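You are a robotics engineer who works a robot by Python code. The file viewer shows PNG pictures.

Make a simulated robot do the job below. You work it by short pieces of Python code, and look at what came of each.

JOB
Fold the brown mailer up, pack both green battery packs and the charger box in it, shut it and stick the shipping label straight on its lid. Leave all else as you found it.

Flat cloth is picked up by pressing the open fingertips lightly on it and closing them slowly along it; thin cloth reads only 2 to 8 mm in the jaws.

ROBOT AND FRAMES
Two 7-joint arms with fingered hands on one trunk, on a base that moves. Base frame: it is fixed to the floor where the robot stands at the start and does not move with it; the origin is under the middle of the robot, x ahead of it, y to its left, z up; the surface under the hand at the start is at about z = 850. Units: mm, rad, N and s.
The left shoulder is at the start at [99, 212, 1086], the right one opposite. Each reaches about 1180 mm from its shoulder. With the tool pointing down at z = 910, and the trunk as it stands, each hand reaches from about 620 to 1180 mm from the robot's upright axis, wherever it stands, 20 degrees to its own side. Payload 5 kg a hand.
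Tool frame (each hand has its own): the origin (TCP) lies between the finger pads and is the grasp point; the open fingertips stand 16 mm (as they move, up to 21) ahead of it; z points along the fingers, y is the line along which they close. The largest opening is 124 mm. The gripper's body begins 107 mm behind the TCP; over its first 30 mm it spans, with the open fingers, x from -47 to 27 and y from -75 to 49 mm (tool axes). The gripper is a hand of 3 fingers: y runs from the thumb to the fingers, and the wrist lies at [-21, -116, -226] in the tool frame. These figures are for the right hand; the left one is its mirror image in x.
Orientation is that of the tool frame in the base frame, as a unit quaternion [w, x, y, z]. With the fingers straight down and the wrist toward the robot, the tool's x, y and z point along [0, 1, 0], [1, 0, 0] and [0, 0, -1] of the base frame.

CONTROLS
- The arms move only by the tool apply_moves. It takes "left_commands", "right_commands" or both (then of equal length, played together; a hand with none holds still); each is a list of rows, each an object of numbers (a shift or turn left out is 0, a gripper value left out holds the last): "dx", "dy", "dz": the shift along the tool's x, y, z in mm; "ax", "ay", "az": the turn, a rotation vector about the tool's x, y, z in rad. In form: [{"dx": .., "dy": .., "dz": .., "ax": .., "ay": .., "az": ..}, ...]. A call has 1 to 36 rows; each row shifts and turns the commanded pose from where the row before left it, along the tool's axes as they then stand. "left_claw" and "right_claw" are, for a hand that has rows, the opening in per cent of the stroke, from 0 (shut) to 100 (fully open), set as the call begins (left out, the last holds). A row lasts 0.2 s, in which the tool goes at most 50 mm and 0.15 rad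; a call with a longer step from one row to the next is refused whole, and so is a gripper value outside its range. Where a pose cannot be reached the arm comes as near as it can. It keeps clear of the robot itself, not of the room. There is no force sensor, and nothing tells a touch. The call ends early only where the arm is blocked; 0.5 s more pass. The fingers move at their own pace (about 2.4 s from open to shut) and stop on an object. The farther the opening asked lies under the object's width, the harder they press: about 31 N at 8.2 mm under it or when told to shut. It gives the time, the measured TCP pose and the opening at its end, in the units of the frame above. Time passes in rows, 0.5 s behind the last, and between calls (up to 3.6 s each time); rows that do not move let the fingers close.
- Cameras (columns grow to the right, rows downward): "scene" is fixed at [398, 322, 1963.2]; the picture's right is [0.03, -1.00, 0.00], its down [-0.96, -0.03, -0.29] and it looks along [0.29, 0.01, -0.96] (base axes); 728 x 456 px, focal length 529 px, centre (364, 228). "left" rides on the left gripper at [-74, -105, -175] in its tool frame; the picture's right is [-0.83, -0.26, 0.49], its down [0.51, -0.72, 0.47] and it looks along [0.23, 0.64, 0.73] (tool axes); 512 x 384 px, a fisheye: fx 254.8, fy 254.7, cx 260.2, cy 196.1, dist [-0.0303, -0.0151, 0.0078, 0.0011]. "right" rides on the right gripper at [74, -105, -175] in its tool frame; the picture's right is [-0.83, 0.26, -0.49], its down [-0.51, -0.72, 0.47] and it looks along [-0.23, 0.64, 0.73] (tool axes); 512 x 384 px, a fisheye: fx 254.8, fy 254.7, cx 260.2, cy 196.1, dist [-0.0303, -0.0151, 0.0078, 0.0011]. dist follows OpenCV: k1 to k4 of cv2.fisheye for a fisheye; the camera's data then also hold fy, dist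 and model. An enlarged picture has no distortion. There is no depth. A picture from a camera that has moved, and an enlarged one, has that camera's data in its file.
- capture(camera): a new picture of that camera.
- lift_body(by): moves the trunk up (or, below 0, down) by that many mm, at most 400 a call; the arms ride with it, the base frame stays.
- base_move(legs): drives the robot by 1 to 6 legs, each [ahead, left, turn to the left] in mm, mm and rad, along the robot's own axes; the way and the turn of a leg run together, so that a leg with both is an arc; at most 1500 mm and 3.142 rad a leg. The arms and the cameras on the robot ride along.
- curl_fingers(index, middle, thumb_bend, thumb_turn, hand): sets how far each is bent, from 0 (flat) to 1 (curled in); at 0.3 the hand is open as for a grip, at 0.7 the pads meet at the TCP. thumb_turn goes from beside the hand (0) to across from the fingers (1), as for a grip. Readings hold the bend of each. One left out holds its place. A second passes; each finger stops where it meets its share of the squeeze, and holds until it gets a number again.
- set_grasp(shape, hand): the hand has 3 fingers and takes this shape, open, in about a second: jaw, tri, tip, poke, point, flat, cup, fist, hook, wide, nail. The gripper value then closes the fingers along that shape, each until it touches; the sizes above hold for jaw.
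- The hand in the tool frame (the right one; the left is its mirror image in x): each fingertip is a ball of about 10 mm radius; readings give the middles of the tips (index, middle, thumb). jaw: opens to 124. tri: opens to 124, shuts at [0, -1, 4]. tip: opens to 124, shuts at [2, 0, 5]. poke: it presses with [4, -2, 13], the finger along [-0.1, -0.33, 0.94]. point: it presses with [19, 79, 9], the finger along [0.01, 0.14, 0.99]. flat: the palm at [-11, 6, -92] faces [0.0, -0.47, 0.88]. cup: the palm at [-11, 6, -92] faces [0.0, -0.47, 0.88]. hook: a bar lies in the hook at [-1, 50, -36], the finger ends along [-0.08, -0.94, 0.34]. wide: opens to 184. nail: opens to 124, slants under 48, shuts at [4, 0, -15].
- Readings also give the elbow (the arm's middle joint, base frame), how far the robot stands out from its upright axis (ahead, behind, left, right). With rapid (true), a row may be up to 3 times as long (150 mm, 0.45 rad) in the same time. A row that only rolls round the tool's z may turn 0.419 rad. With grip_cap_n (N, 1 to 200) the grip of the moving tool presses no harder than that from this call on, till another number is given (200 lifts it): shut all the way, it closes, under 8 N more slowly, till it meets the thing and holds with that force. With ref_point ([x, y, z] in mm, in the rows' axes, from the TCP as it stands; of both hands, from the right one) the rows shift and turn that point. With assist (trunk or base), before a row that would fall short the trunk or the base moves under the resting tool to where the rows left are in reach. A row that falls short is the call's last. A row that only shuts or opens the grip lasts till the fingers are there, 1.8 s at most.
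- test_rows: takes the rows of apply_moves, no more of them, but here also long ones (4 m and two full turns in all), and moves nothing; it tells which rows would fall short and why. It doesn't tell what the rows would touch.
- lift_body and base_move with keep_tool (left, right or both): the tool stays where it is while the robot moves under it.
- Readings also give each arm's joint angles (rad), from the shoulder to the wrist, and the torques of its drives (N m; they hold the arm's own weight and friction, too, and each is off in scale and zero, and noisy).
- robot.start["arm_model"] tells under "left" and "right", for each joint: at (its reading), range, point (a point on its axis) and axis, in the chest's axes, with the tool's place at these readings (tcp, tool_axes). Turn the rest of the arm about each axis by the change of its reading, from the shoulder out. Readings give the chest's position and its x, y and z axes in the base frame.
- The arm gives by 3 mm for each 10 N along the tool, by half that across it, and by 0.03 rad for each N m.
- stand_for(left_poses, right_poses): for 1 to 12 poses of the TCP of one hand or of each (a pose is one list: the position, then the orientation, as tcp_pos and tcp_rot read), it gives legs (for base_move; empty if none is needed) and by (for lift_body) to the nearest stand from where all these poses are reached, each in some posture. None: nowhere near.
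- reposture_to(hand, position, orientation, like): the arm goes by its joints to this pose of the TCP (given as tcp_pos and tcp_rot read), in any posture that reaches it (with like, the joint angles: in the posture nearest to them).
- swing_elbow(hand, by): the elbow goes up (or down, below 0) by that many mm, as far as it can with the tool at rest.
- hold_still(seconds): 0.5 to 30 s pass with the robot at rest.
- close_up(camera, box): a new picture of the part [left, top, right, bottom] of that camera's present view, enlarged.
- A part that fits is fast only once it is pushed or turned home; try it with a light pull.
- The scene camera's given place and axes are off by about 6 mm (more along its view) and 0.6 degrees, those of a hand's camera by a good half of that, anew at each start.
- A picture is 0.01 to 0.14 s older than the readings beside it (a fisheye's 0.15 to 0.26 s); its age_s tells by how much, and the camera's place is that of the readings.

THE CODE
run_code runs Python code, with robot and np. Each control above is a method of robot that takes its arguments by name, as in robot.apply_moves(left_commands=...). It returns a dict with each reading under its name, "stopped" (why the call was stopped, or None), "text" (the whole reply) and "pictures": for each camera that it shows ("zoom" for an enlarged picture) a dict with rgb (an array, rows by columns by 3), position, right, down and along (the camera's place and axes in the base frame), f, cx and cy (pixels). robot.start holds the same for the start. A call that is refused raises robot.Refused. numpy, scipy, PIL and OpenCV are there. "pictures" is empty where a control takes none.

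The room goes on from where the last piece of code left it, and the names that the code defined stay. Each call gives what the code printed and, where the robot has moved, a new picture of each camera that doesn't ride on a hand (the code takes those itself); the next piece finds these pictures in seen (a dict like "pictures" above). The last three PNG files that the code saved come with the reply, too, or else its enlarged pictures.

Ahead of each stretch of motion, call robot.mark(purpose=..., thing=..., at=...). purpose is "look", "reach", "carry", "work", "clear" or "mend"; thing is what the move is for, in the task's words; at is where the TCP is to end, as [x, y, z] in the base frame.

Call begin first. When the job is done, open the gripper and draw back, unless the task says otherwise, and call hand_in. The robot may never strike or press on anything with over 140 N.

Request:
begin()

```text
The code runs in /workdir/runs/start0.
time_s: 0.0
left_tcp_pos: [635.2, 569.6, 1052.5]
left_tcp_rot: [0.0, 0.707, 0.707, 0.0]
left_gripper_width: 123.7
left_shape: jaw
left_bend: [0.3, 0.3, 0.3, 0.97]
left_fingertips: [[-9.4, 70.8, 4.4], [16.1, 70.7, 5.4], [0.5, -72.9, 1.8]]
left_joint angles: [1.127, 1.299, 0.155, 1.888, 1.314, -1.655, 0.265]
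left_joint torques: [22.15, 34.84, 20.48, 1.91, 0.19, 1.08, 0.49]
left_elbow: [192.1, 676.0, 993.9]
right_tcp_pos: [778.3, 65.0, 1066.7]
right_tcp_rot: [-0.001, 0.707, 0.707, -0.001]
right_gripper_width: 123.6
right_shape: jaw
right_bend: [0.3, 0.3, 0.3, 0.97]
right_fingertips: [[7.7, 71.2, 3.1], [-15.5, 72.2, 4.9], [-0.1, -71.6, 2.2]]
right_joint angles: [2.0, 0.22, -0.853, 1.731, 0.735, -2.011, 0.997]
right_joint torques: [35.66, -4.12, 15.58, 3.57, -0.74, 0.36, 0.53]
right_elbow: [567.0, -289.4, 1017.9]
trunk travel left (down, up): [-275.0, 288.0]
robot x, y, heading: [2.5, 1.3, -0.0]
stands out: [874.0, 297.0, 757.0, 374.0]
chest position: [82.3, 0.6, 1098.3]
chest axes: [[0.8074, 0.0, -0.59], [0.0, 1.0, 0.0], [0.59, 0.0, 0.8074]]
at 0 s; pictures: scene
```

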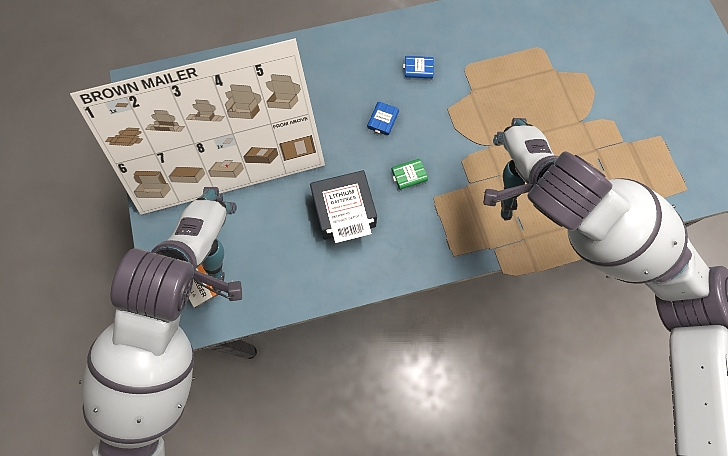

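```python
import numpy as np, cv2
from PIL import Image
print(robot.start.keys())
def save(p,name):
    Image.fromarray(p['rgb']).save(name)
r=robot.close_up(camera='scene',box=[60,30,340,220]); save(r['pictures']['zoom'],'a.png')
print({k:v for k,v in r['pictures']['zoom'].items() if k!='rgb'}, r['pictures']['zoom']['rgb'].shape)
r=robot.capture(camera='left'); save(r['pictures']['left'],'b.png'); L0=r['pictures']['left']
r=robot.capture(camera='right'); save(r['pictures']['right'],'c.png'); R0=r['pictures']['right']
print(r['text'])
print(robot.start['arm_model'])
print({k:v for k,v in robot.start['pictures']['scene'].items() if k!='rgb'})
```

```text
dict_keys(['stopped', 'text', 'time_s', 'left_tcp_pos', 'left_tcp_rot', 'left_gripper_width', 'left_shape', 'left_bend', 'left_fingertips', 'left_joint angles', 'left_joint torques', 'left_elbow', 'right_tcp_pos', 'right_tcp_rot', 'right_gripper_width', 'right_shape', 'right_bend', 'right_fingertips', 'right_joint angles', 'right_joint torques', 'right_elbow', 'trunk travel left (down, up)', 'robot x, y, heading', 'stands out', 'chest position', 'chest axes', 'pictures', 'arm_model'])
{'position': array([ 398. ,  322. , 1963.2]), 'right': array([ 0.0292, -0.9996,  0.    ]), 'down': array([-0.9564, -0.0279, -0.2908]), 'along': array([ 0.2907,  0.0085, -0.9568]), 'f': 1269.6, 'cx': 757.6, 'cy': 475.2, 'age_s': 0.087} (456, 728, 3)
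taken
{'left': {'at': [1.12678, 1.29783, 0.15568, 1.88914, 1.31388, -1.6544, 0.26581], 'range': [[-1.15192, 2.96706], [-0.40143, 2.56563], [-2.56563, 2.56563], [0.03491, 2.51327], [-2.86234, 2.86234], [-2.00713, 2.00713], [-3.00197, 3.00197]], 'point': [[20.0, 127.9, 0.0], [20.0, 211.7, 0.0], [54.9, 349.9, -16.6], [146.9, 673.9, -21.1], [186.5, 670.2, 119.2], [246.2, 591.6, 402.8], [298.8, 591.6, 386.9]], 'axis': [[0.0, -1.0, 0.0], [0.4295, 0.0, 0.9031], [-0.2435, -0.963, 0.1158], [0.9257, -0.2664, -0.2685], [-0.1987, 0.2617, -0.9445], [-0.0761, -0.9649, -0.2514], [-0.9571, 0.0, 0.2897]], 'slides': [False, False, False, False, False, False, False], 'tcp': [472.7, 570.3, 289.1], 'tool_axes': [[0.0, 1.0, -0.0001], [0.8073, 0.0, 0.5901], [0.5901, -0.0001, -0.8073]]}, 'right': {'at': [2.00067, 0.22009, -0.85259, 1.73102, 0.73409, -2.0101, 0.99746], 'range': [[-1.15192, 2.96706], [-0.40143, 2.56563], [-2.56563, 2.56563], [0.03491, 2.51327], [-2.86234, 2.86234], [-2.00713, 2.00713], [-3.00197, 3.00197]], 'point': [[20.0, -128.0, 0.0], [20.0, -211.7, 0.0], [147.3, -243.1, 58.4], [439.9, -289.8, 218.5], [433.2, -185.8, 320.6], [353.7, 42.5, 498.7], [406.4, 42.5, 482.8]], 'axis': [[0.0, -1.0, 0.0], [0.4168, 0.0, -0.909], [0.8871, -0.2183, 0.4068], [-0.4444, -0.6421, 0.6246], [-0.2647, 0.7603, 0.5932], [0.2434, -0.5426, 0.804], [0.9571, 0.0, -0.2898]], 'slides': [False, False, False, False, False, False, False], 'tcp': [580.3, 63.8, 385.0], 'tool_axes': [[0.0001, 1.0, 0.0001], [0.8074, -0.0001, 0.59], [0.59, 0.0001, -0.8074]]}}
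{'position': array([ 398. ,  322. , 1963.2]), 'right': array([ 0.0292, -0.9996,  0.    ]), 'down': array([-0.9564, -0.0279, -0.2908]), 'along': array([ 0.2907,  0.0085, -0.9568]), 'f': 529.0, 'cx': 364.0, 'cy': 228.0, 'age_s': 0.087}
at 0 s; pictures: a.png, b.png, c.png
```

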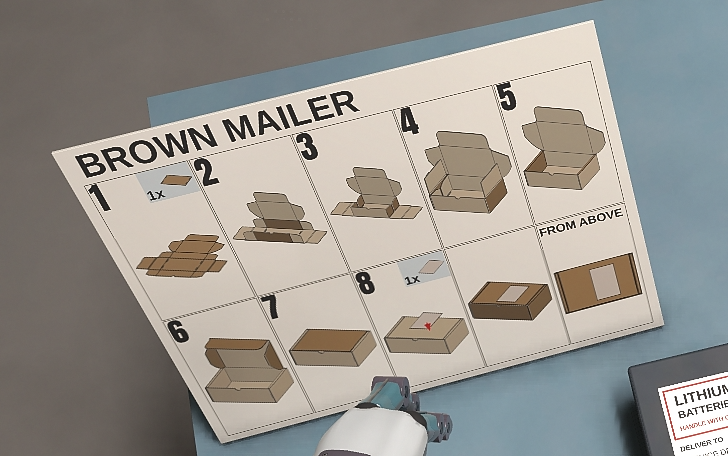

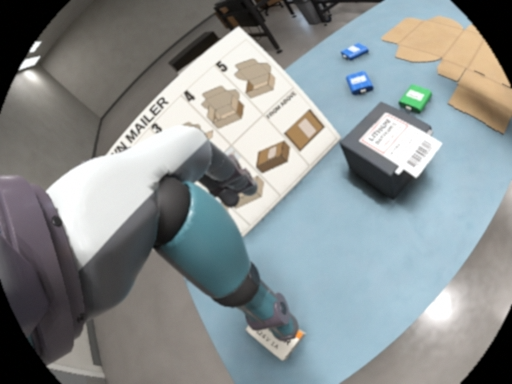

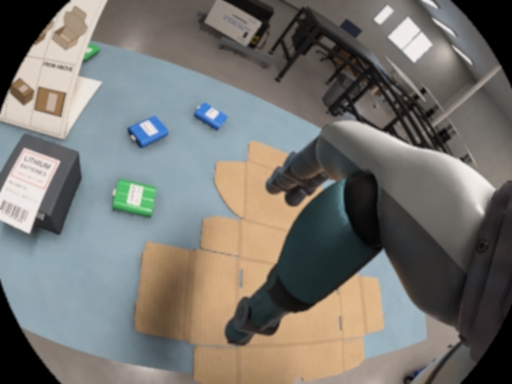

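```python
r=robot.close_up(camera='scene',box=[85,85,215,165]); save(r['pictures']['zoom'],'a.png')
r=robot.close_up(camera='scene',box=[195,55,325,135]); save(r['pictures']['zoom'],'b.png')
r=robot.close_up(camera='scene',box=[115,130,245,210]); save(r['pictures']['zoom'],'c.png')
```

```text
at 0 s; pictures: a.png, b.png, c.png
```

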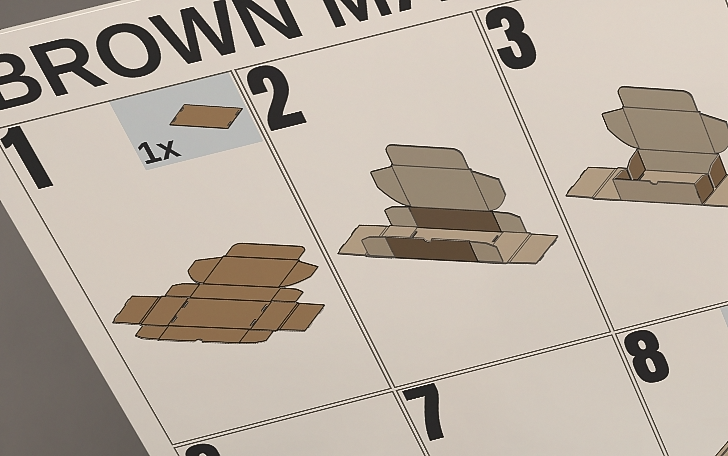

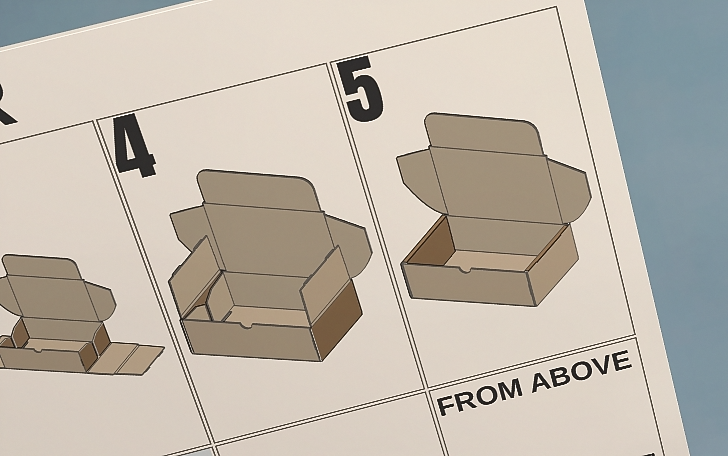

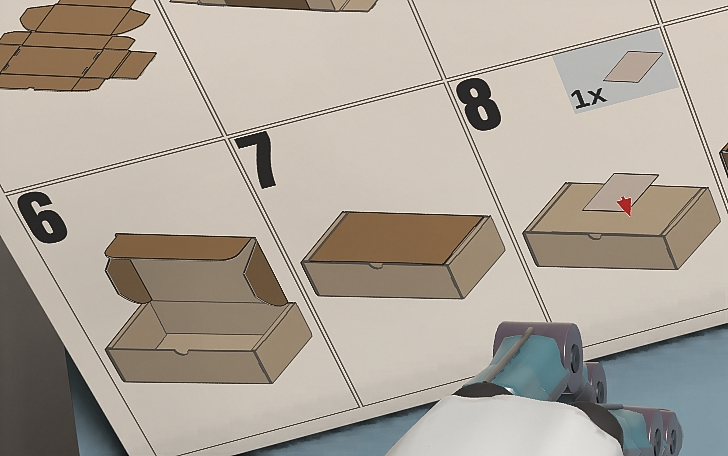

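```python
r=robot.close_up(camera='scene',box=[205,110,335,190]); save(r['pictures']['zoom'],'a.png')
r=robot.close_up(camera='scene',box=[400,30,728,290]); save(r['pictures']['zoom'],'b.png'); Zm=r['pictures']['zoom']
r=robot.close_up(camera='right',box=[20,10,180,130]); save(r['pictures']['zoom'],'c.png'); Zg=r['pictures']['zoom']
```

```text
at 0 s; pictures: a.png, b.png, c.png
```

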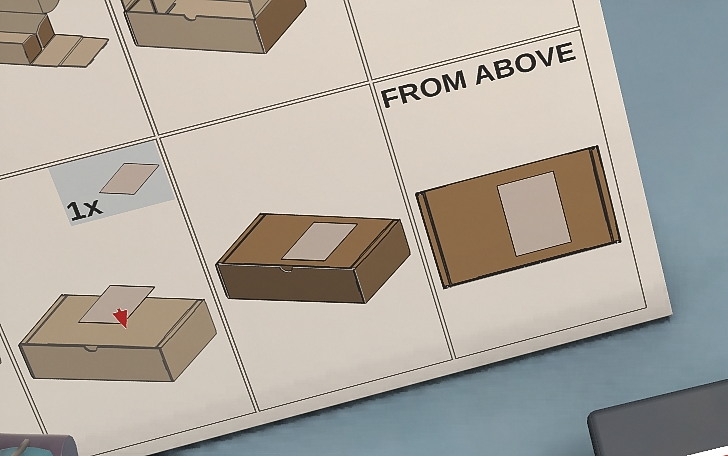

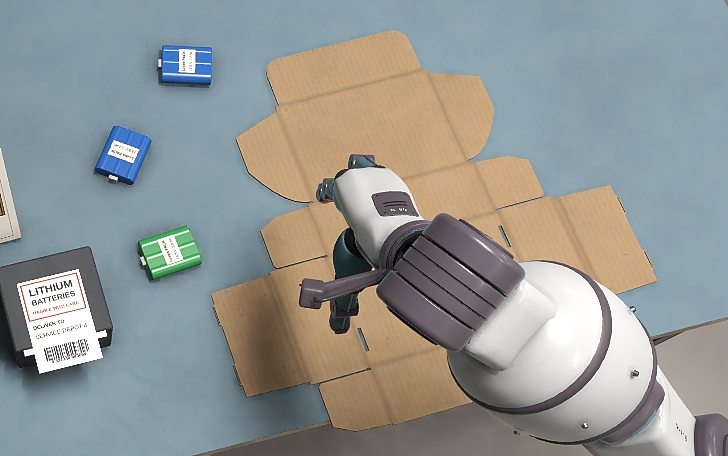

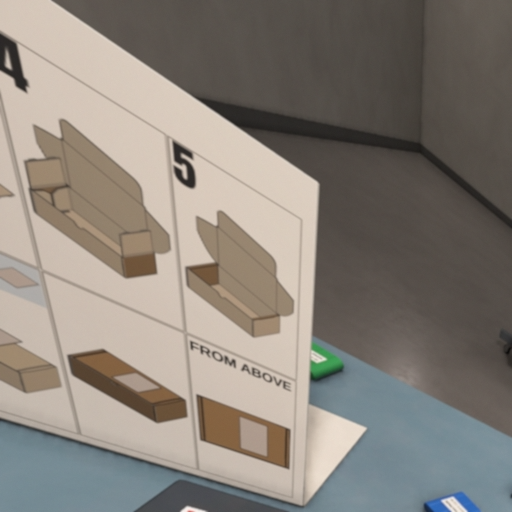

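```python
from scipy.spatial.transform import Rotation as Rot, Slerp
np.set_printoptions(precision=1,suppress=True,linewidth=150)
def ray(p,u,v):
    if p.get('dist') is not None and p.get('model') is not None:
        K=np.array([[p['f'],0,p['cx']],[0,p.get('fy',p['f']),p['cy']],[0,0,1.]])
        xd=(u-p['cx'])/p['f']; yd=(v-p['cy'])/p.get('fy',p['f'])
        rd=np.hypot(xd,yd); k=p['dist']; th=rd
        for _ in range(20):
            f=th*(1+k[0]*th**2+k[1]*th**4+k[2]*th**6+k[3]*th**8)-rd
            df=1+3*k[0]*th**2+5*k[1]*th**4+7*k[2]*th**6+9*k[3]*th**8
            th-=f/df
        s=np.sin(th)/max(rd,1e-9)
        d=xd*s*np.array(p['right'])+yd*s*np.array(p['down'])+np.cos(th)*np.array(p['along'])
    else:
        d=(u-p['cx'])/p['f']*np.array(p['right'])+(v-p['cy'])/p['f']*np.array(p['down'])+np.array(p['along'])
    return d/np.linalg.norm(d)
def onz(p,u,v,z=850):
    d=ray(p,u,v); o=np.array(p['position'],float); return o+d*(z-o[2])/d[2]
def proj(p,X):
    X=np.array(X,float); d=X-np.array(p['position'])
    x=d@np.array(p['right']); y=d@np.array(p['down']); z=d@np.array(p['along'])
    if p.get('dist') is not None and p.get('model') is not None:
        r=np.hypot(x,y); th=np.arctan2(r,z); k=p['dist']
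        rd=th*(1+k[0]*th**2+k[1]*th**4+k[2]*th**6+k[3]*th**8)
        return np.stack([p['cx']+p['f']*rd*x/np.maximum(r,1e-9),p['cy']+p.get('fy',p['f'])*rd*y/np.maximum(r,1e-9)],-1)
    return np.stack([p['cx']+p['f']*x/z,p['cy']+p['f']*y/z],-1)
def tri(obs):
    A=np.zeros((3,3));b=np.zeros(3)
    for p,u,v in obs:
        d=ray(p,u,v);M=np.eye(3)-np.outer(d,d);A+=M;b+=M@np.array(p['position'])
    X=np.linalg.solve(A,b)
    return X,[float(np.linalg.norm(np.cross(X-np.array(p['position']),ray(p,u,v)))) for p,u,v in obs]
S0=robot.start['pictures']['scene']
print({k:v for k,v in R0.items() if k!='rgb'})
print({k:v for k,v in Zg.items() if k!='rgb'})
for n,(u,v) in dict(tabFL=(152,358),tabF1=(200,346),tabF2=(500,272),tabF3=(715,215),tabBL=(110,70),tabB=(440,0),tabBR=(681,0),tabR=(728,90),green=(409,175),blue1=(419,67),blue2=(383,118),boardL=(140,214),boardR=(325,165)).items(): print(n,onz(S0,u,v))
print('green2',onz(Zg,322,360,865), onz(Zg,366,429,850))
def ortho(p,xr,yr,z=850,s=1.5,R=None,o=None):
    # top-down view: up = +x, left = +y
    xs=np.arange(xr[1],xr[0],-1/s); ys=np.arange(yr[1],yr[0],-1/s)
    X,Y=np.meshgrid(xs,ys,indexing='ij'); P=np.stack([X,Y,np.full_like(X,z)],-1)
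    if R is not None: P=P@R.T+o
    uv=proj(p,P.reshape(-1,3)).reshape(X.shape+(2,)).astype(np.float32)
    return cv2.remap(p['rgb'],uv[...,0],uv[...,1],cv2.INTER_CUBIC)
a=ortho(Zm,(550,1250),(-500,250),s=1.2); b=ortho(R0,(550,1250),(-500,250),s=1.2)
Image.fromarray(a).save('a.png');Image.fromarray(b).save('b.png')
r=robot.close_up(camera='left',box=[220,280,340,384]); save(r['pictures']['zoom'],'c.png')
```

```text
{'position': array([ 673.9,  136.3, 1240.8]), 'right': array([ 0.3, -0.8,  0.5]), 'down': array([-0.7, -0.5, -0.5]), 'along': array([ 0.6, -0.2, -0.7]), 'f': 254.8, 'cx': 260.2, 'cy': 196.1, 'fy': 254.7, 'dist': array([-0., -0.,  0.,  0.]), 'model': 'fisheye', 'age_s': 0.156}
{'position': array([ 673.9,  136.3, 1240.8]), 'right': array([ 0.3, -0.8,  0.5]), 'down': array([-0.7, -0.5, -0.5]), 'along': array([ 0.6, -0.2, -0.7]), 'f': 274.1, 'cx': 587.6, 'cy': 587.6, 'age_s': 0.156}
tabFL [445.6 757.5 850. ]
tabF1 [472.4 662.1 850. ]
tabF2 [646.1  37.4 850. ]
tabF3 [ 789.  -444.7  850. ]
tabBL [1117.6  957.7  850. ]
tabB [1344.7  157.2  850. ]
tabBR [1362.5 -452.5  850. ]
tabR [1106.  -527.2  850. ]
green [864.8 233.5 850. ]
blue1 [1147.8  210.5  850. ]
blue2 [1007.3  295.2  850. ]
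boardL [754.1 829.3 850. ]
boardR [883.8 425.2 850. ]
green2 [1126.9  592.   865. ] [1059.7  469.6  850. ]
at 0 s; pictures: a.png, b.png, c.png
```

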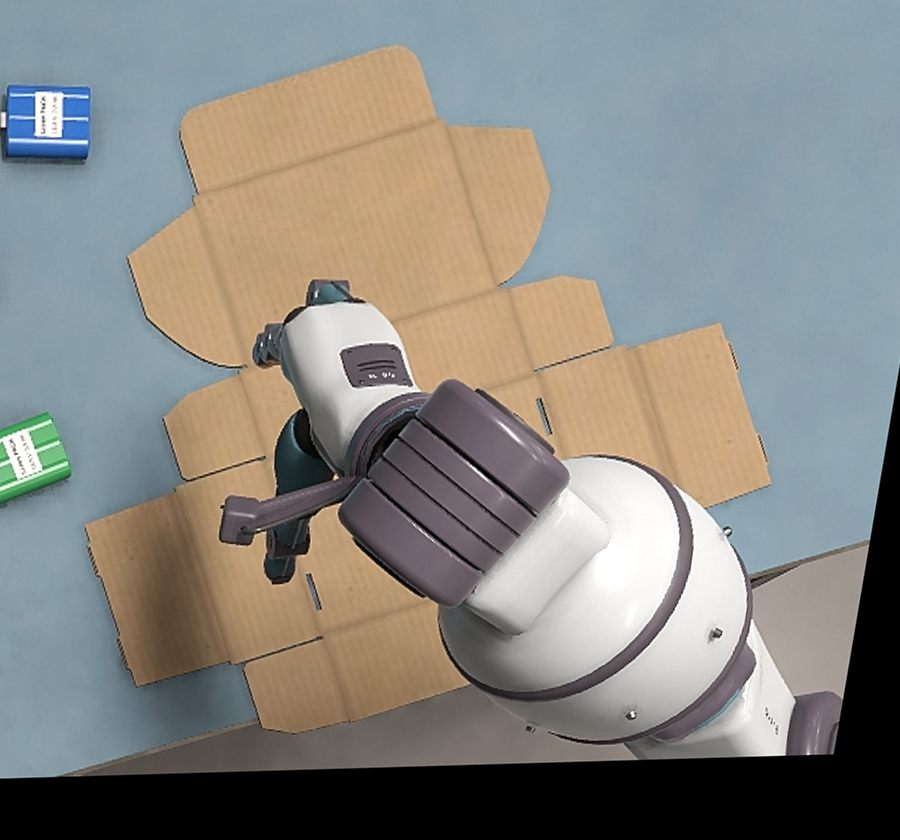

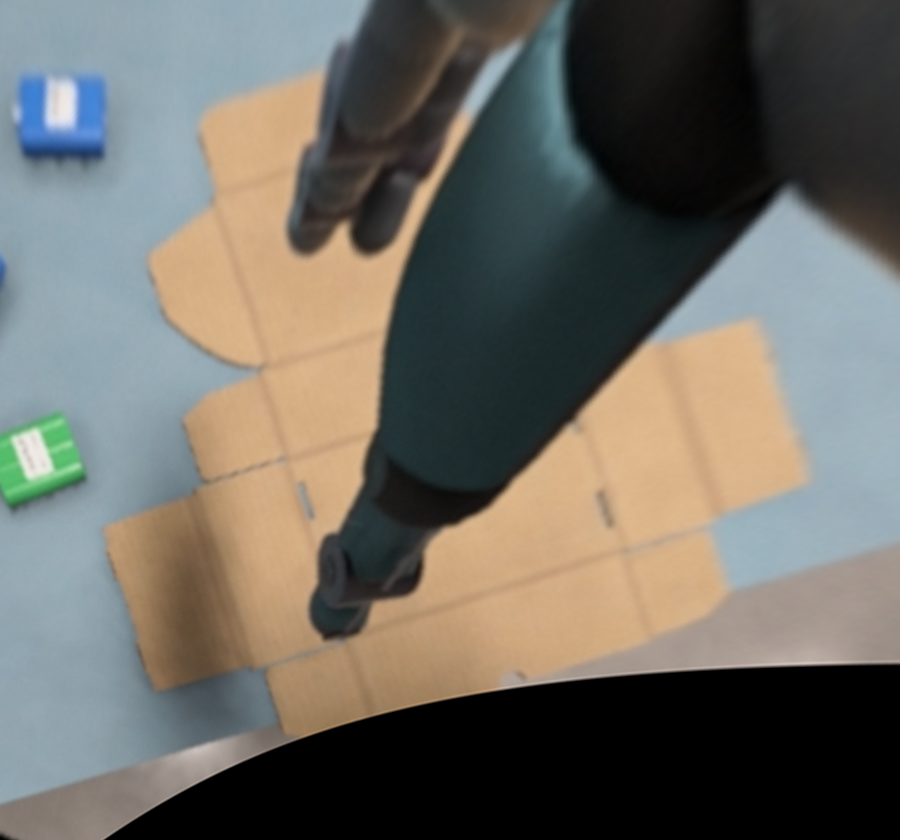

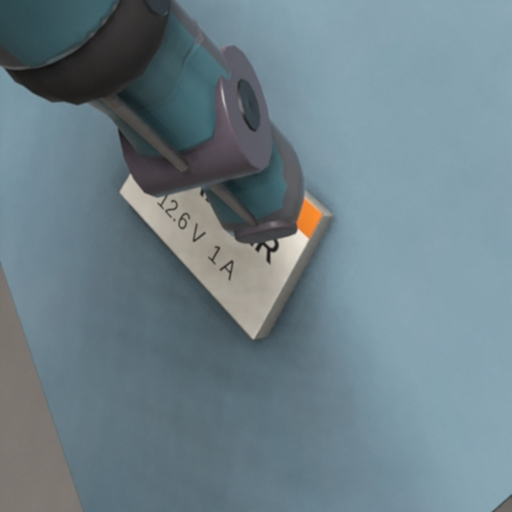

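```python
np.set_printoptions(precision=2,suppress=True,linewidth=150)
r=robot.close_up(camera='left',box=[370,0,512,140]); ZL1=r['pictures']['zoom']; save(ZL1,'a.png')
r=robot.close_up(camera='right',box=[120,200,260,384]); ZR1=r['pictures']['zoom']; save(ZR1,'b.png')
r=robot.close_up(camera='right',box=[260,240,420,384]); ZR2=r['pictures']['zoom']; save(ZR2,'c.png')
```

```text
at 0 s; pictures: a.png, b.png, c.png
```

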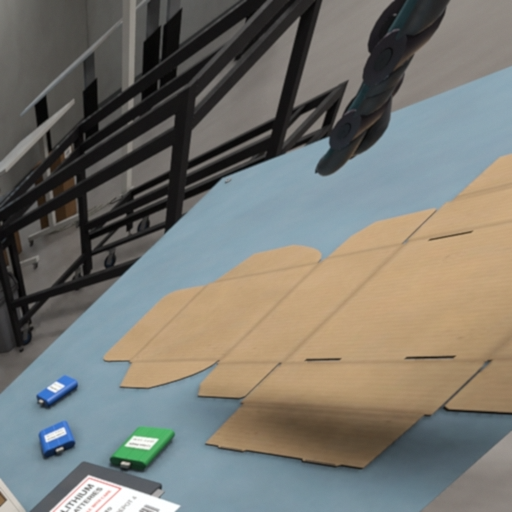

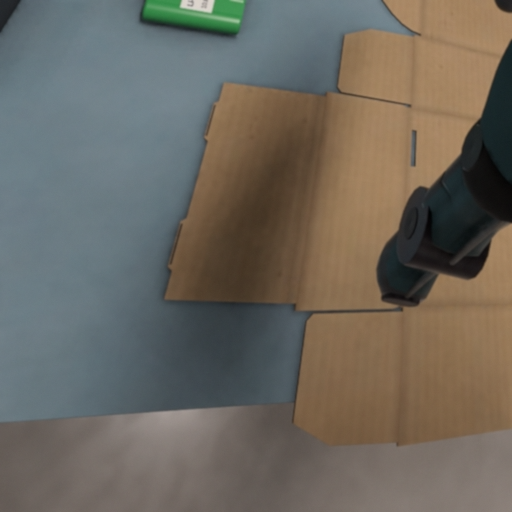

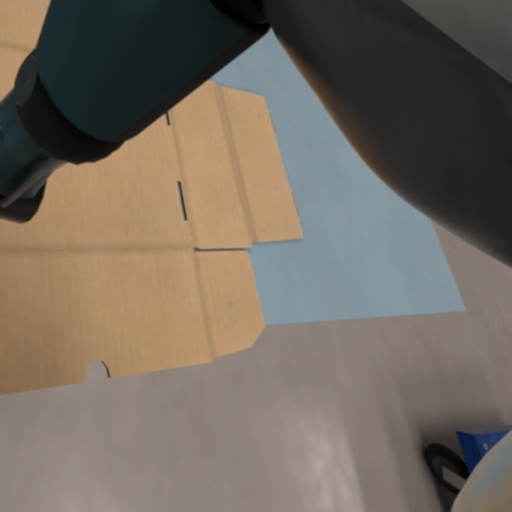

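```python
r=robot.close_up(camera='scene',box=[420,170,600,283]); ZS1=r['pictures']['zoom']; save(ZS1,'a.png')
r=robot.close_up(camera='scene',box=[540,105,700,205]); ZS2=r['pictures']['zoom']; save(ZS2,'b.png')
r=robot.close_up(camera='scene',box=[420,40,620,165]); ZS3=r['pictures']['zoom']; save(ZS3,'c.png')
```

```text
at 0 s; pictures: a.png, b.png, c.png
```

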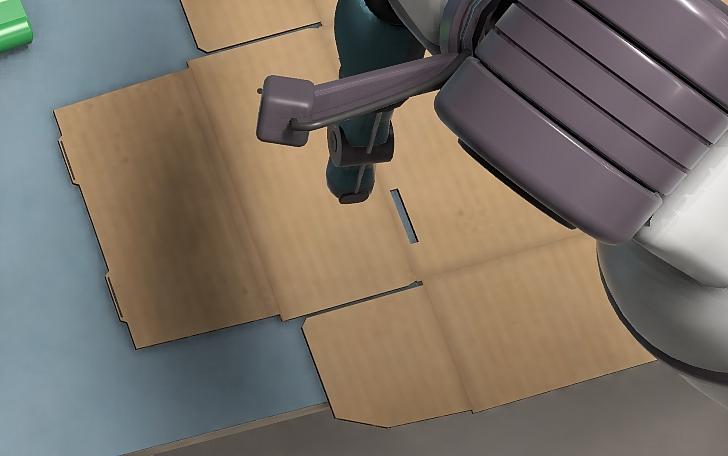

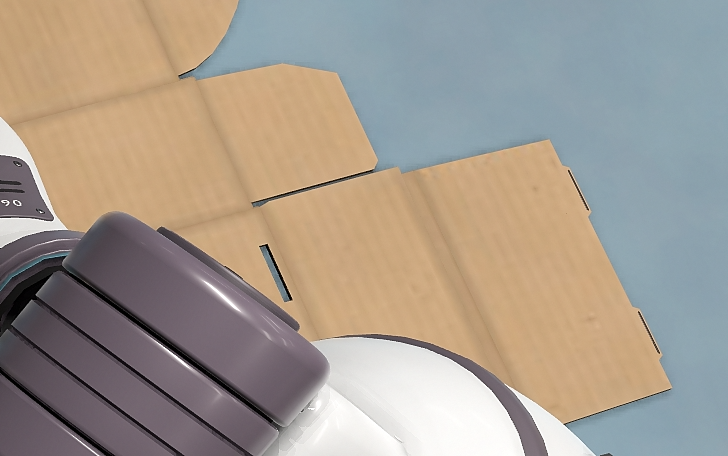

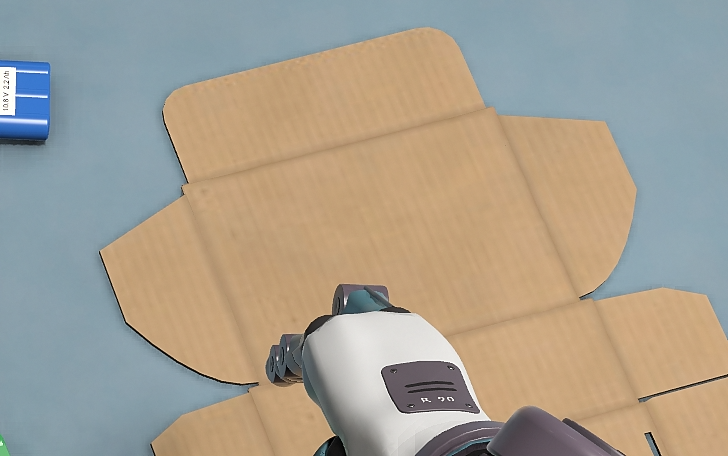

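```python
C={'A':[(ZS1,54,109),(ZR1,224,83),(ZL1,207,443)],
'B':[(ZS1,136,349),(ZR1,165,299),(ZL1,363,467)],
'C':[(ZS1,283,321),(ZR1,296,310),(ZL1,431,414)],
'C2':[(ZS1,188,62),(ZR1,327,93),(ZL1,241,402)],
'D1':[(ZS1,335,418),(ZR1,293,423)],'D2':[(ZS1,388,427),(ZR1,330,445)],
'E':[(ZS1,473,412),(ZR1,398,446)],
'FLc':[(ZS1,421,283),(ZR1,402,309),(ZL1,489,361)],
'BLc':[(ZS1,321,25),(ZR1,411,106),(ZL1,280,363)],
'F1':[(ZS1,394,189),(ZL1,406,358)],'F2':[(ZS1,414,243),(ZL1,454,356)],
'G1':[(ZS2,550,139),(ZR2,266,95)],'G2':[(ZS2,672,390),(ZR2,303,238)],
'H1':[(ZS3,100,251),(ZL1,121,386)],
'BRc':[(ZS2,253,205),(ZL1,404,243)],
}
for k,o in C.items():
    X,e=tri(o); print(k,X,np.array(e), '|',*[onz(*oo,853)[:2] for oo in o])
```

```text
A [812.6  170.13 847.12] [8.79 6.67 2.52] | [812.15 179.52] [809.07 163.16] [808.46 172.06]
B [676.66 128.04 851.34] [8.49 8.86 2.26] | [676.75 136.89] [673.75 119.73] [678.43 128.85]
C [694.6   48.83 851.98] [ 8.41 10.    2.44] | [694.53  57.68] [691.88  39.18] [696.06  51.71]
C2 [844.2   94.53 846.92] [8.81 8.37 1.15] | [842.22 104.63] [840.23  87.03] [840.47  99.55]
D1 [639.3   29.31 875.28] [8.62 8.62] | [642.2   32.27] [638.51  13.34]
D2 [634.92   4.58 881.59] [8.13 8.13] | [638.16   4.47] [634.1 -14.9]
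E [643.04 -35.1  891.44] [7.27 7.27] | [647.58 -41.02] [643.3 -61.9]
FLc [717.67 -26.13 852.36] [ 8.   10.89  3.33] | [717.91 -17.64] [715.37 -37.41] [717.99 -20.39]
BLc [869.32  18.98 847.46] [8.82 9.82 1.23] | [866.64  29.54] [866.46  10.56] [864.85  27.22]
F1 [768.64  -5.15 856.64] [1.1 1.1] | [770.98  -6.01] [769.78 -10.01]
F2 [738.95 -13.49 858.4 ] [0.23 0.23] | [740.39 -15.16] [742.25 -20.95]
G1 [ 953.32 -323.1   896.91] [2.96 2.96] | [ 979.39 -349.1 ] [ 985.29 -381.73]
G2 [ 828.75 -366.39  891.16] [0.03 0.03] | [ 844.05 -390.89] [ 845.68 -421.27]
H1 [1030.03  141.3   853.56] [4.51 4.51] | [1034.23  143.97] [1025.89  139.07]
BRc [ 937.75 -195.46  851.24] [1.17 1.17] | [ 938.08 -194.33] [ 934.5  -192.14]
at 0 s; pictures: none, as the robot has not moved
```

```python
r=robot.close_up(camera='right',box=[255,120,345,210]); save(r['pictures']['zoom'],'a.png'); ZRf=r['pictures']['zoom']
r=robot.close_up(camera='right',box=[210,275,290,355]); save(r['pictures']['zoom'],'b.png'); ZRt=r['pictures']['zoom']
r=robot.close_up(camera='left',box=[432,0,512,80]); save(r['pictures']['zoom'],'c.png'); ZLf=r['pictures']['zoom']
def qR(q): return Rot.from_quat([q[1],q[2],q[3],q[0]]).as_matrix()
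def Rq(R):
    q=Rot.from_matrix(R).as_quat(); return [float(q[3]),float(q[0]),float(q[1]),float(q[2])]
st=robot.start
for h in ('left','right'):
    Rm=qR(st[h+'_tcp_rot']); t=np.array(st[h+'_tcp_pos'])
    for f in st[h+'_fingertips']:
        X=t+Rm@np.array(f); print(h,X,proj(S0,X),proj(ZRf,X),proj(ZRt,X),proj(ZLf,X),proj(ZS1,X))
```

```text
left [ 706.   560.2 1048.1] [238.68 208.8 ] [-9335.03 -2714.78] [-8057.71 -3201.84] [-221.42  707.87] [-730.88  156.62]
left [ 705.9  585.7 1047.1] [224.9  208.64] [-10696.56  -3291.51] [-9275.12 -3717.52] [-247.17  725.18] [-786.49  155.99]
left [ 562.3  570.1 1050.7] [224.61 286.06] [19477.51  2444.81] [17705.    1411.61] [-172.81  917.06] [-787.68  468.38]
right [ 849.49   72.7  1063.4 ] [504.19 140.81] [ 87.22 376.71] [ 367.18 -437.58] [309.27 176.21] [ 340.51 -117.74]
right [ 850.49   49.5  1061.6 ] [516.32 141.08] [180.19 438.74] [ 450.32 -382.12] [347.15 150.34] [ 389.44 -116.62]
right [ 706.69   64.9  1064.7 ] [512.56 213.04] [-124.6  1204.28] [177.78 302.39] [788.35  37.56] [374.26 173.75]
at 0 s; pictures: a.png, b.png, c.png
```

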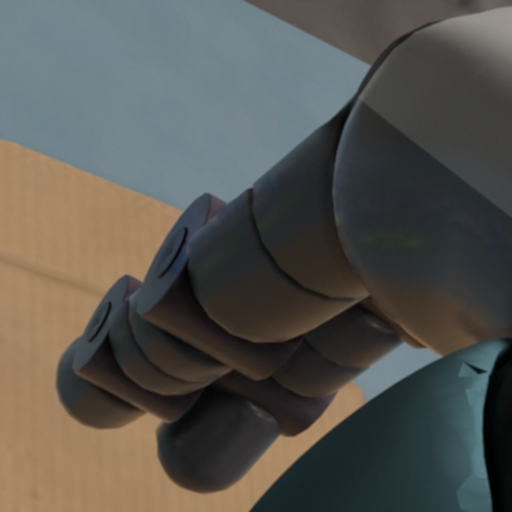

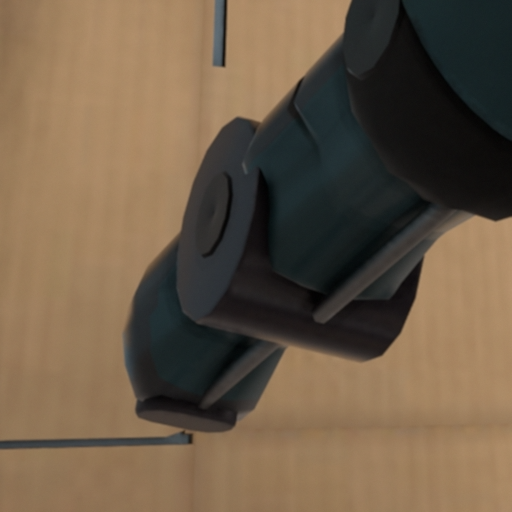

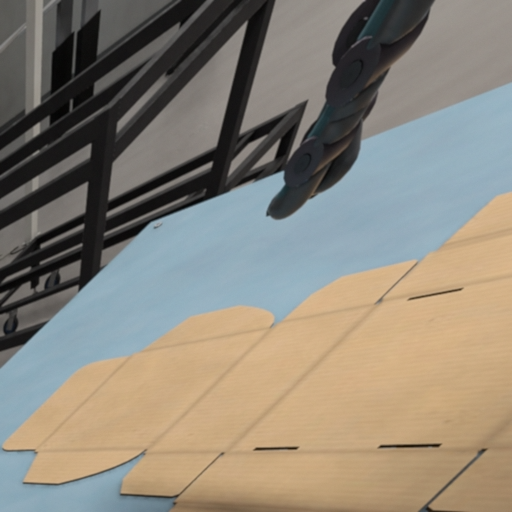

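```python
r=robot.close_up(camera='scene',box=[165,170,286,246]); save(r['pictures']['zoom'],'a.png'); ZSl=r['pictures']['zoom']
r=robot.close_up(camera='left',box=[462,0,512,50]); p=r['pictures']['zoom']; ZLf2=p
Image.fromarray(p['rgb']).resize((1024,1024),Image.LANCZOS).save('b.png')
r=robot.close_up(camera='left',box=[195,140,275,220]); save(r['pictures']['zoom'],'c.png'); ZLo=r['pictures']['zoom']
for h in ('left','right'):
    Rm=qR(st[h+'_tcp_rot']); t=np.array(st[h+'_tcp_pos'])
    for f in st[h+'_fingertips']:
        X=t+Rm@np.array(f); print(h,X,proj(ZSl,X),proj(ZLf2,X)*2,proj(ZLo,X))
print(ZLf2['f'],ZLf2['position'])
```

```text
left [ 706.   560.2 1048.1] [443.11 232.79] [-843.84 1802.99] [355.39 305.95]
left [ 705.9  585.7 1047.1] [360.43 231.86] [-909.39 1847.07] [235.09 386.86]
left [ 562.3  570.1 1050.7] [358.66 696.34] [-720.04 2335.68] [ 582.6  1283.57]
right [ 849.49   72.7  1063.4 ] [2036.14 -175.14] [507.56 449.12] [ 2835.55 -2178.73]
right [ 850.49   49.5  1061.6 ] [2108.9  -173.48] [604.02 383.24] [ 3012.58 -2299.63]
right [ 706.69   64.9  1064.7 ] [2086.32  258.27] [1727.52   96.05] [ 5074.48 -2826.7 ]
427.3 [ 530.4  495.8 1227.9]
at 0 s; pictures: a.png, b.png, c.png
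```

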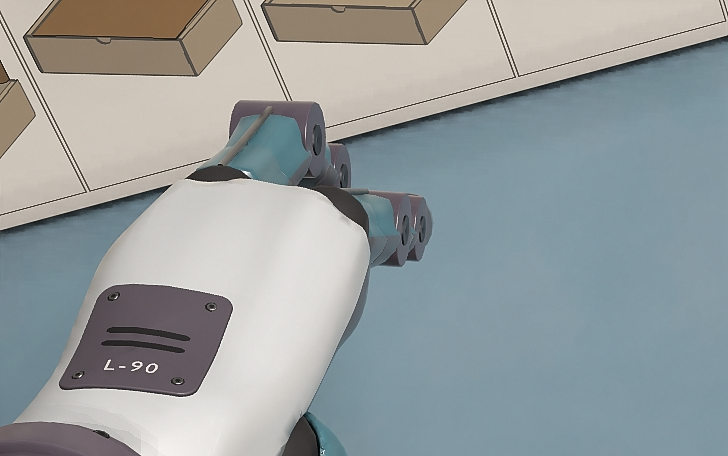

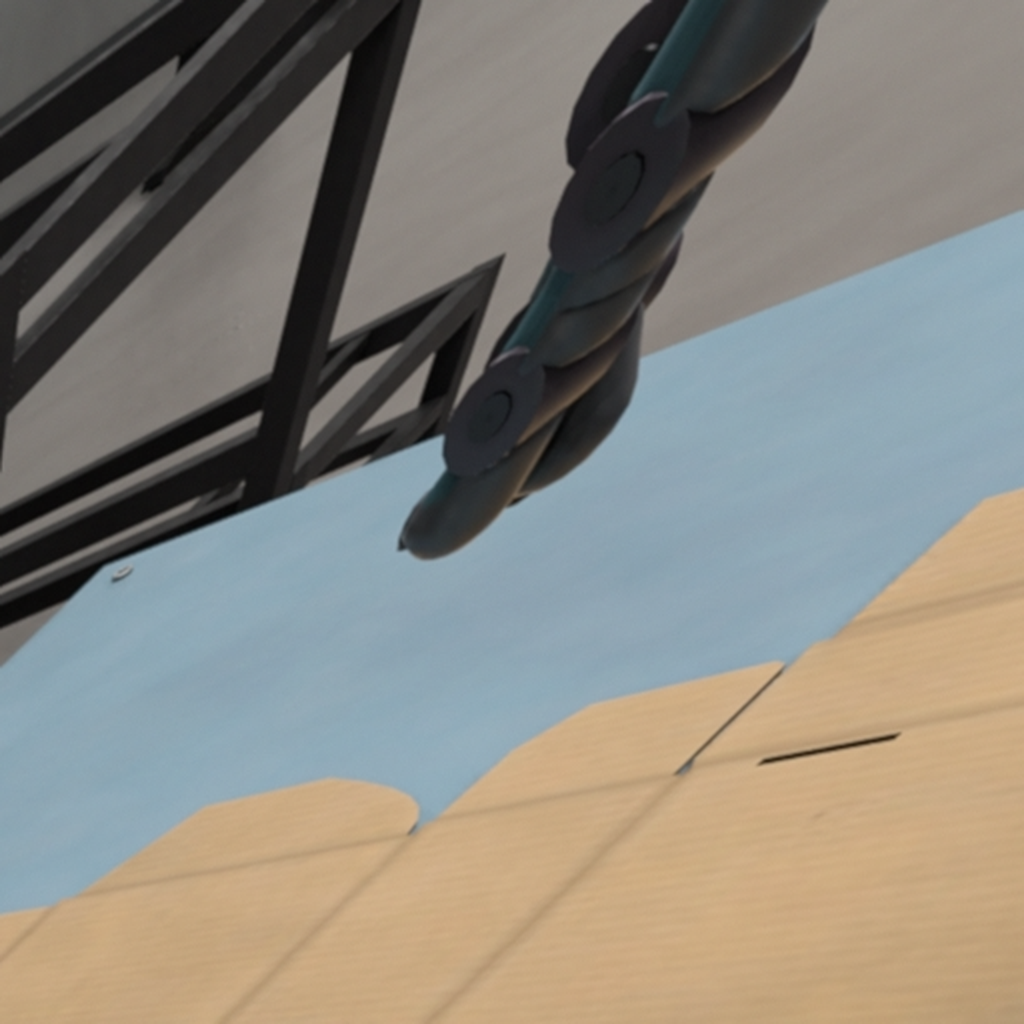

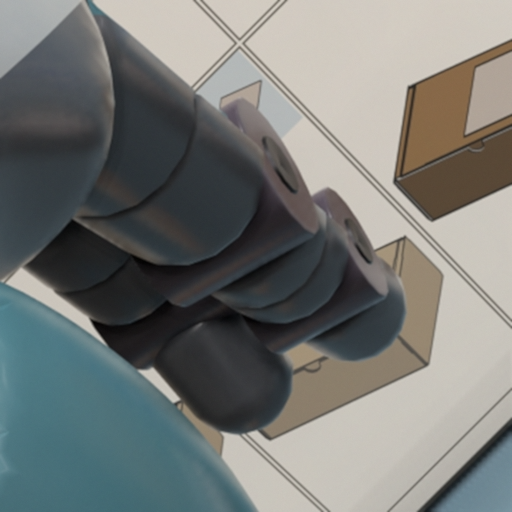

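```python
from scipy.optimize import least_squares
CAM={'scene':np.zeros(6),'left':np.zeros(6),'right':np.zeros(6)}
def corr(p,cam,c=None):
    c=CAM[cam] if c is None else c
    B=np.array([p['right'],p['down'],p['along']],float).T
    B2=B@Rot.from_rotvec(c[3:]).as_matrix()
    q=dict(p); q['position']=np.array(p['position'],float)+B@c[:3]; q['right'],q['down'],q['along']=B2.T
    return q
# note: zoom pictures keep the camera's axes
print(ZS1['right'],ZS1['along'],ZR1['right'],R0['right'],ZR1['f'],ZR1['cx'])
OBS=[] # (picture,cam,key,u,v,sigma_px)
def camof(p):
    return 'scene' if abs(p['position'][2]-1963.2)<1 else ('left' if p['position'][1]>400 else 'right')
C.pop('BRc')
C.update({'BRc':[(ZS2,253,205),(ZLf2,680/2,772/2)],
'lidR':[(ZS3,580,299),(ZLf2,412/2,833/2)],
'slBR1':[(ZS2,263,245),(ZLf2,760/2,763/2)],'slBR2':[(ZS2,288,301),(ZLf2,898/2,736/2),(ZR2,168,124)],
'earBR':[(ZS2,336,73),(ZLf2,512/2,752/2)],'earBR2':[(ZS2,284,64),(ZLf2,596/2,703/2)],
})
C.pop('earBR');C.pop('earBR2')
for k,o in C.items():
    for p,u,v in o: OBS.append((p,camof(p),k,u,v,1.5))
KN={}
for h in ('left','right'):
    Rm=qR(st[h+'_tcp_rot']); t=np.array(st[h+'_tcp_pos'])
    for i,f in enumerate(st[h+'_fingertips']): KN[h+str(i)]=t+Rm@np.array(f)
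OBS+=[(ZRf,'right','right0',106,380,6),(ZRf,'right','right1',205,445,6),(ZLo,'left','left0',355,310,6),(ZLo,'left','left1',238,381,6),(ZS1,'scene','right2',350,178,4),(ZRt,'right','right2',194,335,20)]
def solve(OBS,KN,z0=852,zs=10,verbose=True):
    keys=sorted({o[2] for o in OBS if o[2] not in KN})
    x0=[np.concatenate([CAM[c] for c in ('scene','left','right')]),[z0]]
    for k in keys:
        o=[o for o in OBS if o[2]==k][0]; x0.append(onz(o[0],o[3],o[4],z0)[:2])
    x0=np.concatenate(x0)
    def res(x):
        cs=dict(zip(('scene','left','right'),x[:18].reshape(3,6))); z=x[18]; P=dict(zip(keys,x[19:].reshape(-1,2)))
        r=[cs['scene'][:3]/[4,4,8],cs['scene'][3:]/0.007,cs['left'][:3]/2.5,cs['left'][3:]/0.004,cs['right'][:3]/2.5,cs['right'][3:]/0.004,[(z-z0)/zs]]
        for p,c,k,u,v,s in OBS:
            X=KN[k] if k in KN else np.r_[P[k],z]
            r.append((proj(corr(p,c,cs[c]),X)-[u,v])/s)
        return np.concatenate(r)
    s=least_squares(res,x0,loss='soft_l1',x_scale='jac')
    x=s.x
    for c,v in zip(('scene','left','right'),x[:18].reshape(3,6)):
        CAM[c]=v; print(c,v[:3],np.degrees(v[3:]))
    cov=np.linalg.pinv(s.jac.T@s.jac); print('z',x[18],np.sqrt(cov[18,18]))
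    rr=res(x)[19:].reshape(-1,2)
    if verbose:
        for o,e in zip(OBS,rr):
            if np.abs(e).max()>1.5: print(o[1],o[2],e)
    return x[18],dict(zip(keys,x[19:].reshape(-1,2)))
zt,P=solve(OBS,KN)
for k in P: print(k,P[k])
```

```text
[ 0.03 -1.    0.  ] [ 0.29  0.01 -0.96] [ 0.26 -0.83  0.49] [ 0.26 -0.83  0.49] 461.1 449.5
scene [ 1.21 -1.1   2.75] [-0.11  0.63 -0.24]
left [-0.69  1.38 -3.31] [ 0.32  0.15 -0.14]
right [-2.67 -0.62  6.26] [ 0.13 -0.19  0.12]
z 851.9074065078839 3.8586888891147053
A [811.9  165.58]
B [677.58 122.62]
BLc [868.    15.47]
BRc [ 940.75 -209.97]
C [695.65  43.27]
C2 [842.79  90.68]
D1 [643.11  17.71]
D2 [638.94 -10.18]
E [648.29 -56.09]
F1 [771.9  -20.76]
F2 [741.68 -30.  ]
FLc [719.12 -32.11]
G1 [ 983.23 -366.62]
G2 [ 847.48 -408.98]
H1 [1034.41  130.18]
lidR [1011.22 -178.52]
slBR1 [ 918.7  -212.89]
slBR2 [ 888.58 -222.52]
at 0 s; pictures: none, as the robot has not moved
```

```python
ZT=850.0
c0=(P['A']+P['B']+P['G1']+P['G2'])/4
d=(P['A']+P['B']-P['G1']-P['G2']); th0=np.arctan2(d[1],d[0])-np.pi/2
print(c0,np.degrees(th0))
def Rz(a): return Rot.from_rotvec([0,0,a]).as_matrix()
def Ry(a): return Rot.from_rotvec([0,a,0]).as_matrix()
def Rx(a): return Rot.from_rotvec([a,0,0]).as_matrix()
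BO=np.r_[c0,ZT]; BR=Rz(th0)
def tob(X): return (np.array(X)-BO)@BR
def tow(X): return np.array(X)@BR.T+BO
for k in P: print(k,tob(np.r_[P[k],852])[:2])
def bview(p,cam,xr,yr,z=2,s=1.5,grid=50):
    im=ortho(corr(p,cam),xr,yr,z=z,s=s,R=BR,o=BO).copy()
    if grid:
        for x in range(int(np.ceil(xr[0]/grid))*grid,xr[1]+1,grid):
            v=int(round((xr[1]-x)*s)); cv2.line(im,(0,v),(12,v),(255,0,0),1); cv2.putText(im,str(x),(14,v+4),0,0.4,(255,255,0),1)
            for y in range(int(np.ceil(yr[0]/grid))*grid,yr[1]+1,grid):
                u=int(round((yr[1]-y)*s)); cv2.drawMarker(im,(u,v),(255,0,0),cv2.MARKER_CROSS,5,1)
        for y in range(int(np.ceil(yr[0]/grid))*grid,yr[1]+1,grid):
            u=int(round((yr[1]-y)*s)); cv2.putText(im,str(y),(u-12,12),0,0.4,(255,255,0),1)
    return im
Image.fromarray(bview(Zm,'scene',(-200,420),(-350,350))).save('a.png')
Image.fromarray(bview(S0,'scene',(-250,600),(-500,1150),s=0.7,grid=100)).save('b.png')
for n,(p,c,u,v,z) in dict(wingL1=(ZS3,'scene',100,251,852),wingL2=(ZS3,'scene',126,323,852),wingR1=(ZS3,'scene',606,121,852),wingR2=(ZS3,'scene',637,189,852),lidFL=(ZS3,'scene',182,186,852),lidFR=(ZS3,'scene',495,107,852),lidBL=(ZS3,'scene',258,384,852),flapL=(ZS3,'scene',185,86,852),flapR=(ZS3,'scene',418,27,852),
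   earBRa=(ZS2,'scene',284,64,852),earBRb=(ZS2,'scene',336,73,852),earBRc=(ZS2,'scene',378,163,852),wallBR=(ZS2,'scene',195,79,852),stripR=(ZS2,'scene',398,167,852),stripR2=(ZS2,'scene',402,173,852),tabR=(ZS2,'scene',569,166,852),tabRb=(ZS2,'scene',591,211,852),tabR2=(ZS2,'scene',640,308,852),tabR2b=(ZS2,'scene',662,354,852),
   e1=(ZR1,'right',0,421,850),e2=(ZR1,'right',290,404,850),e3=(ZR2,'right',268,324,850),e4=(ZR2,'right',464,311,850),e5=(ZR2,'right',433,222,850),FR=(ZR2,'right',196,249,852),FRw=(ZR2,'right',214,359,852),notch=(ZR2,'right',97,362,852)).items():
    print(n,tob(onz(corr(p,c),u,v,z))[:2])
```

```text
[ 830.05 -121.85] 17.784351340673645
A [ 70.51 279.24]
B [-70.51 279.35]
BLc [ 78.08 119.17]
BRc [  78.5  -117.72]
C [-77.54 198.28]
C2 [ 77.04 198.48]
D1 [-135.38  189.99]
D2 [-147.87  164.7 ]
E [-152.99  118.13]
F1 [-24.5  114.02]
F2 [-56.1  114.45]
FLc [-78.22 119.33]
G1 [  71.1  -279.86]
G2 [ -71.1  -278.73]
H1 [271.58 177.57]
lidR [ 155.21 -109.3 ]
slBR1 [  56.61 -113.76]
slBR2 [  24.99 -113.73]
wingL1 [271.73 177.64]
wingL2 [218.29 178.15]
wingR1 [ 272.5  -177.41]
wingR2 [ 219.55 -176.95]
lidFL [302.42 110.58]
lidFR [ 302.39 -110.14]
lidBL [155.06 111.36]
flapL [373.2   83.55]
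flapR [374.16 -83.34]
earBRa [ 147.81 -165.  ]
earBRb [ 135.72 -188.89]
earBRc [  82.74 -188.76]
wallBR [ 152.32 -117.14]
stripR [  77.89 -197.71]
stripR2 [  74.24 -198.28]
tabR [  54.61 -282.44]
tabRb [  28.59 -282.32]
tabR2 [ -26.69 -282.84]
tabR2b [ -52.26 -282.48]
e1 [-121.14  338.58]
e2 [-126.5   192.91]
e3 [-135.21 -196.57]
e4 [-144.97 -546.42]
e5 [ -55.89 -557.29]
FR [ -78.28 -120.77]
FRw [-152.27 -118.9 ]
notch [-144.17   -0.3 ]
at 0 s; pictures: a.png, b.png
```

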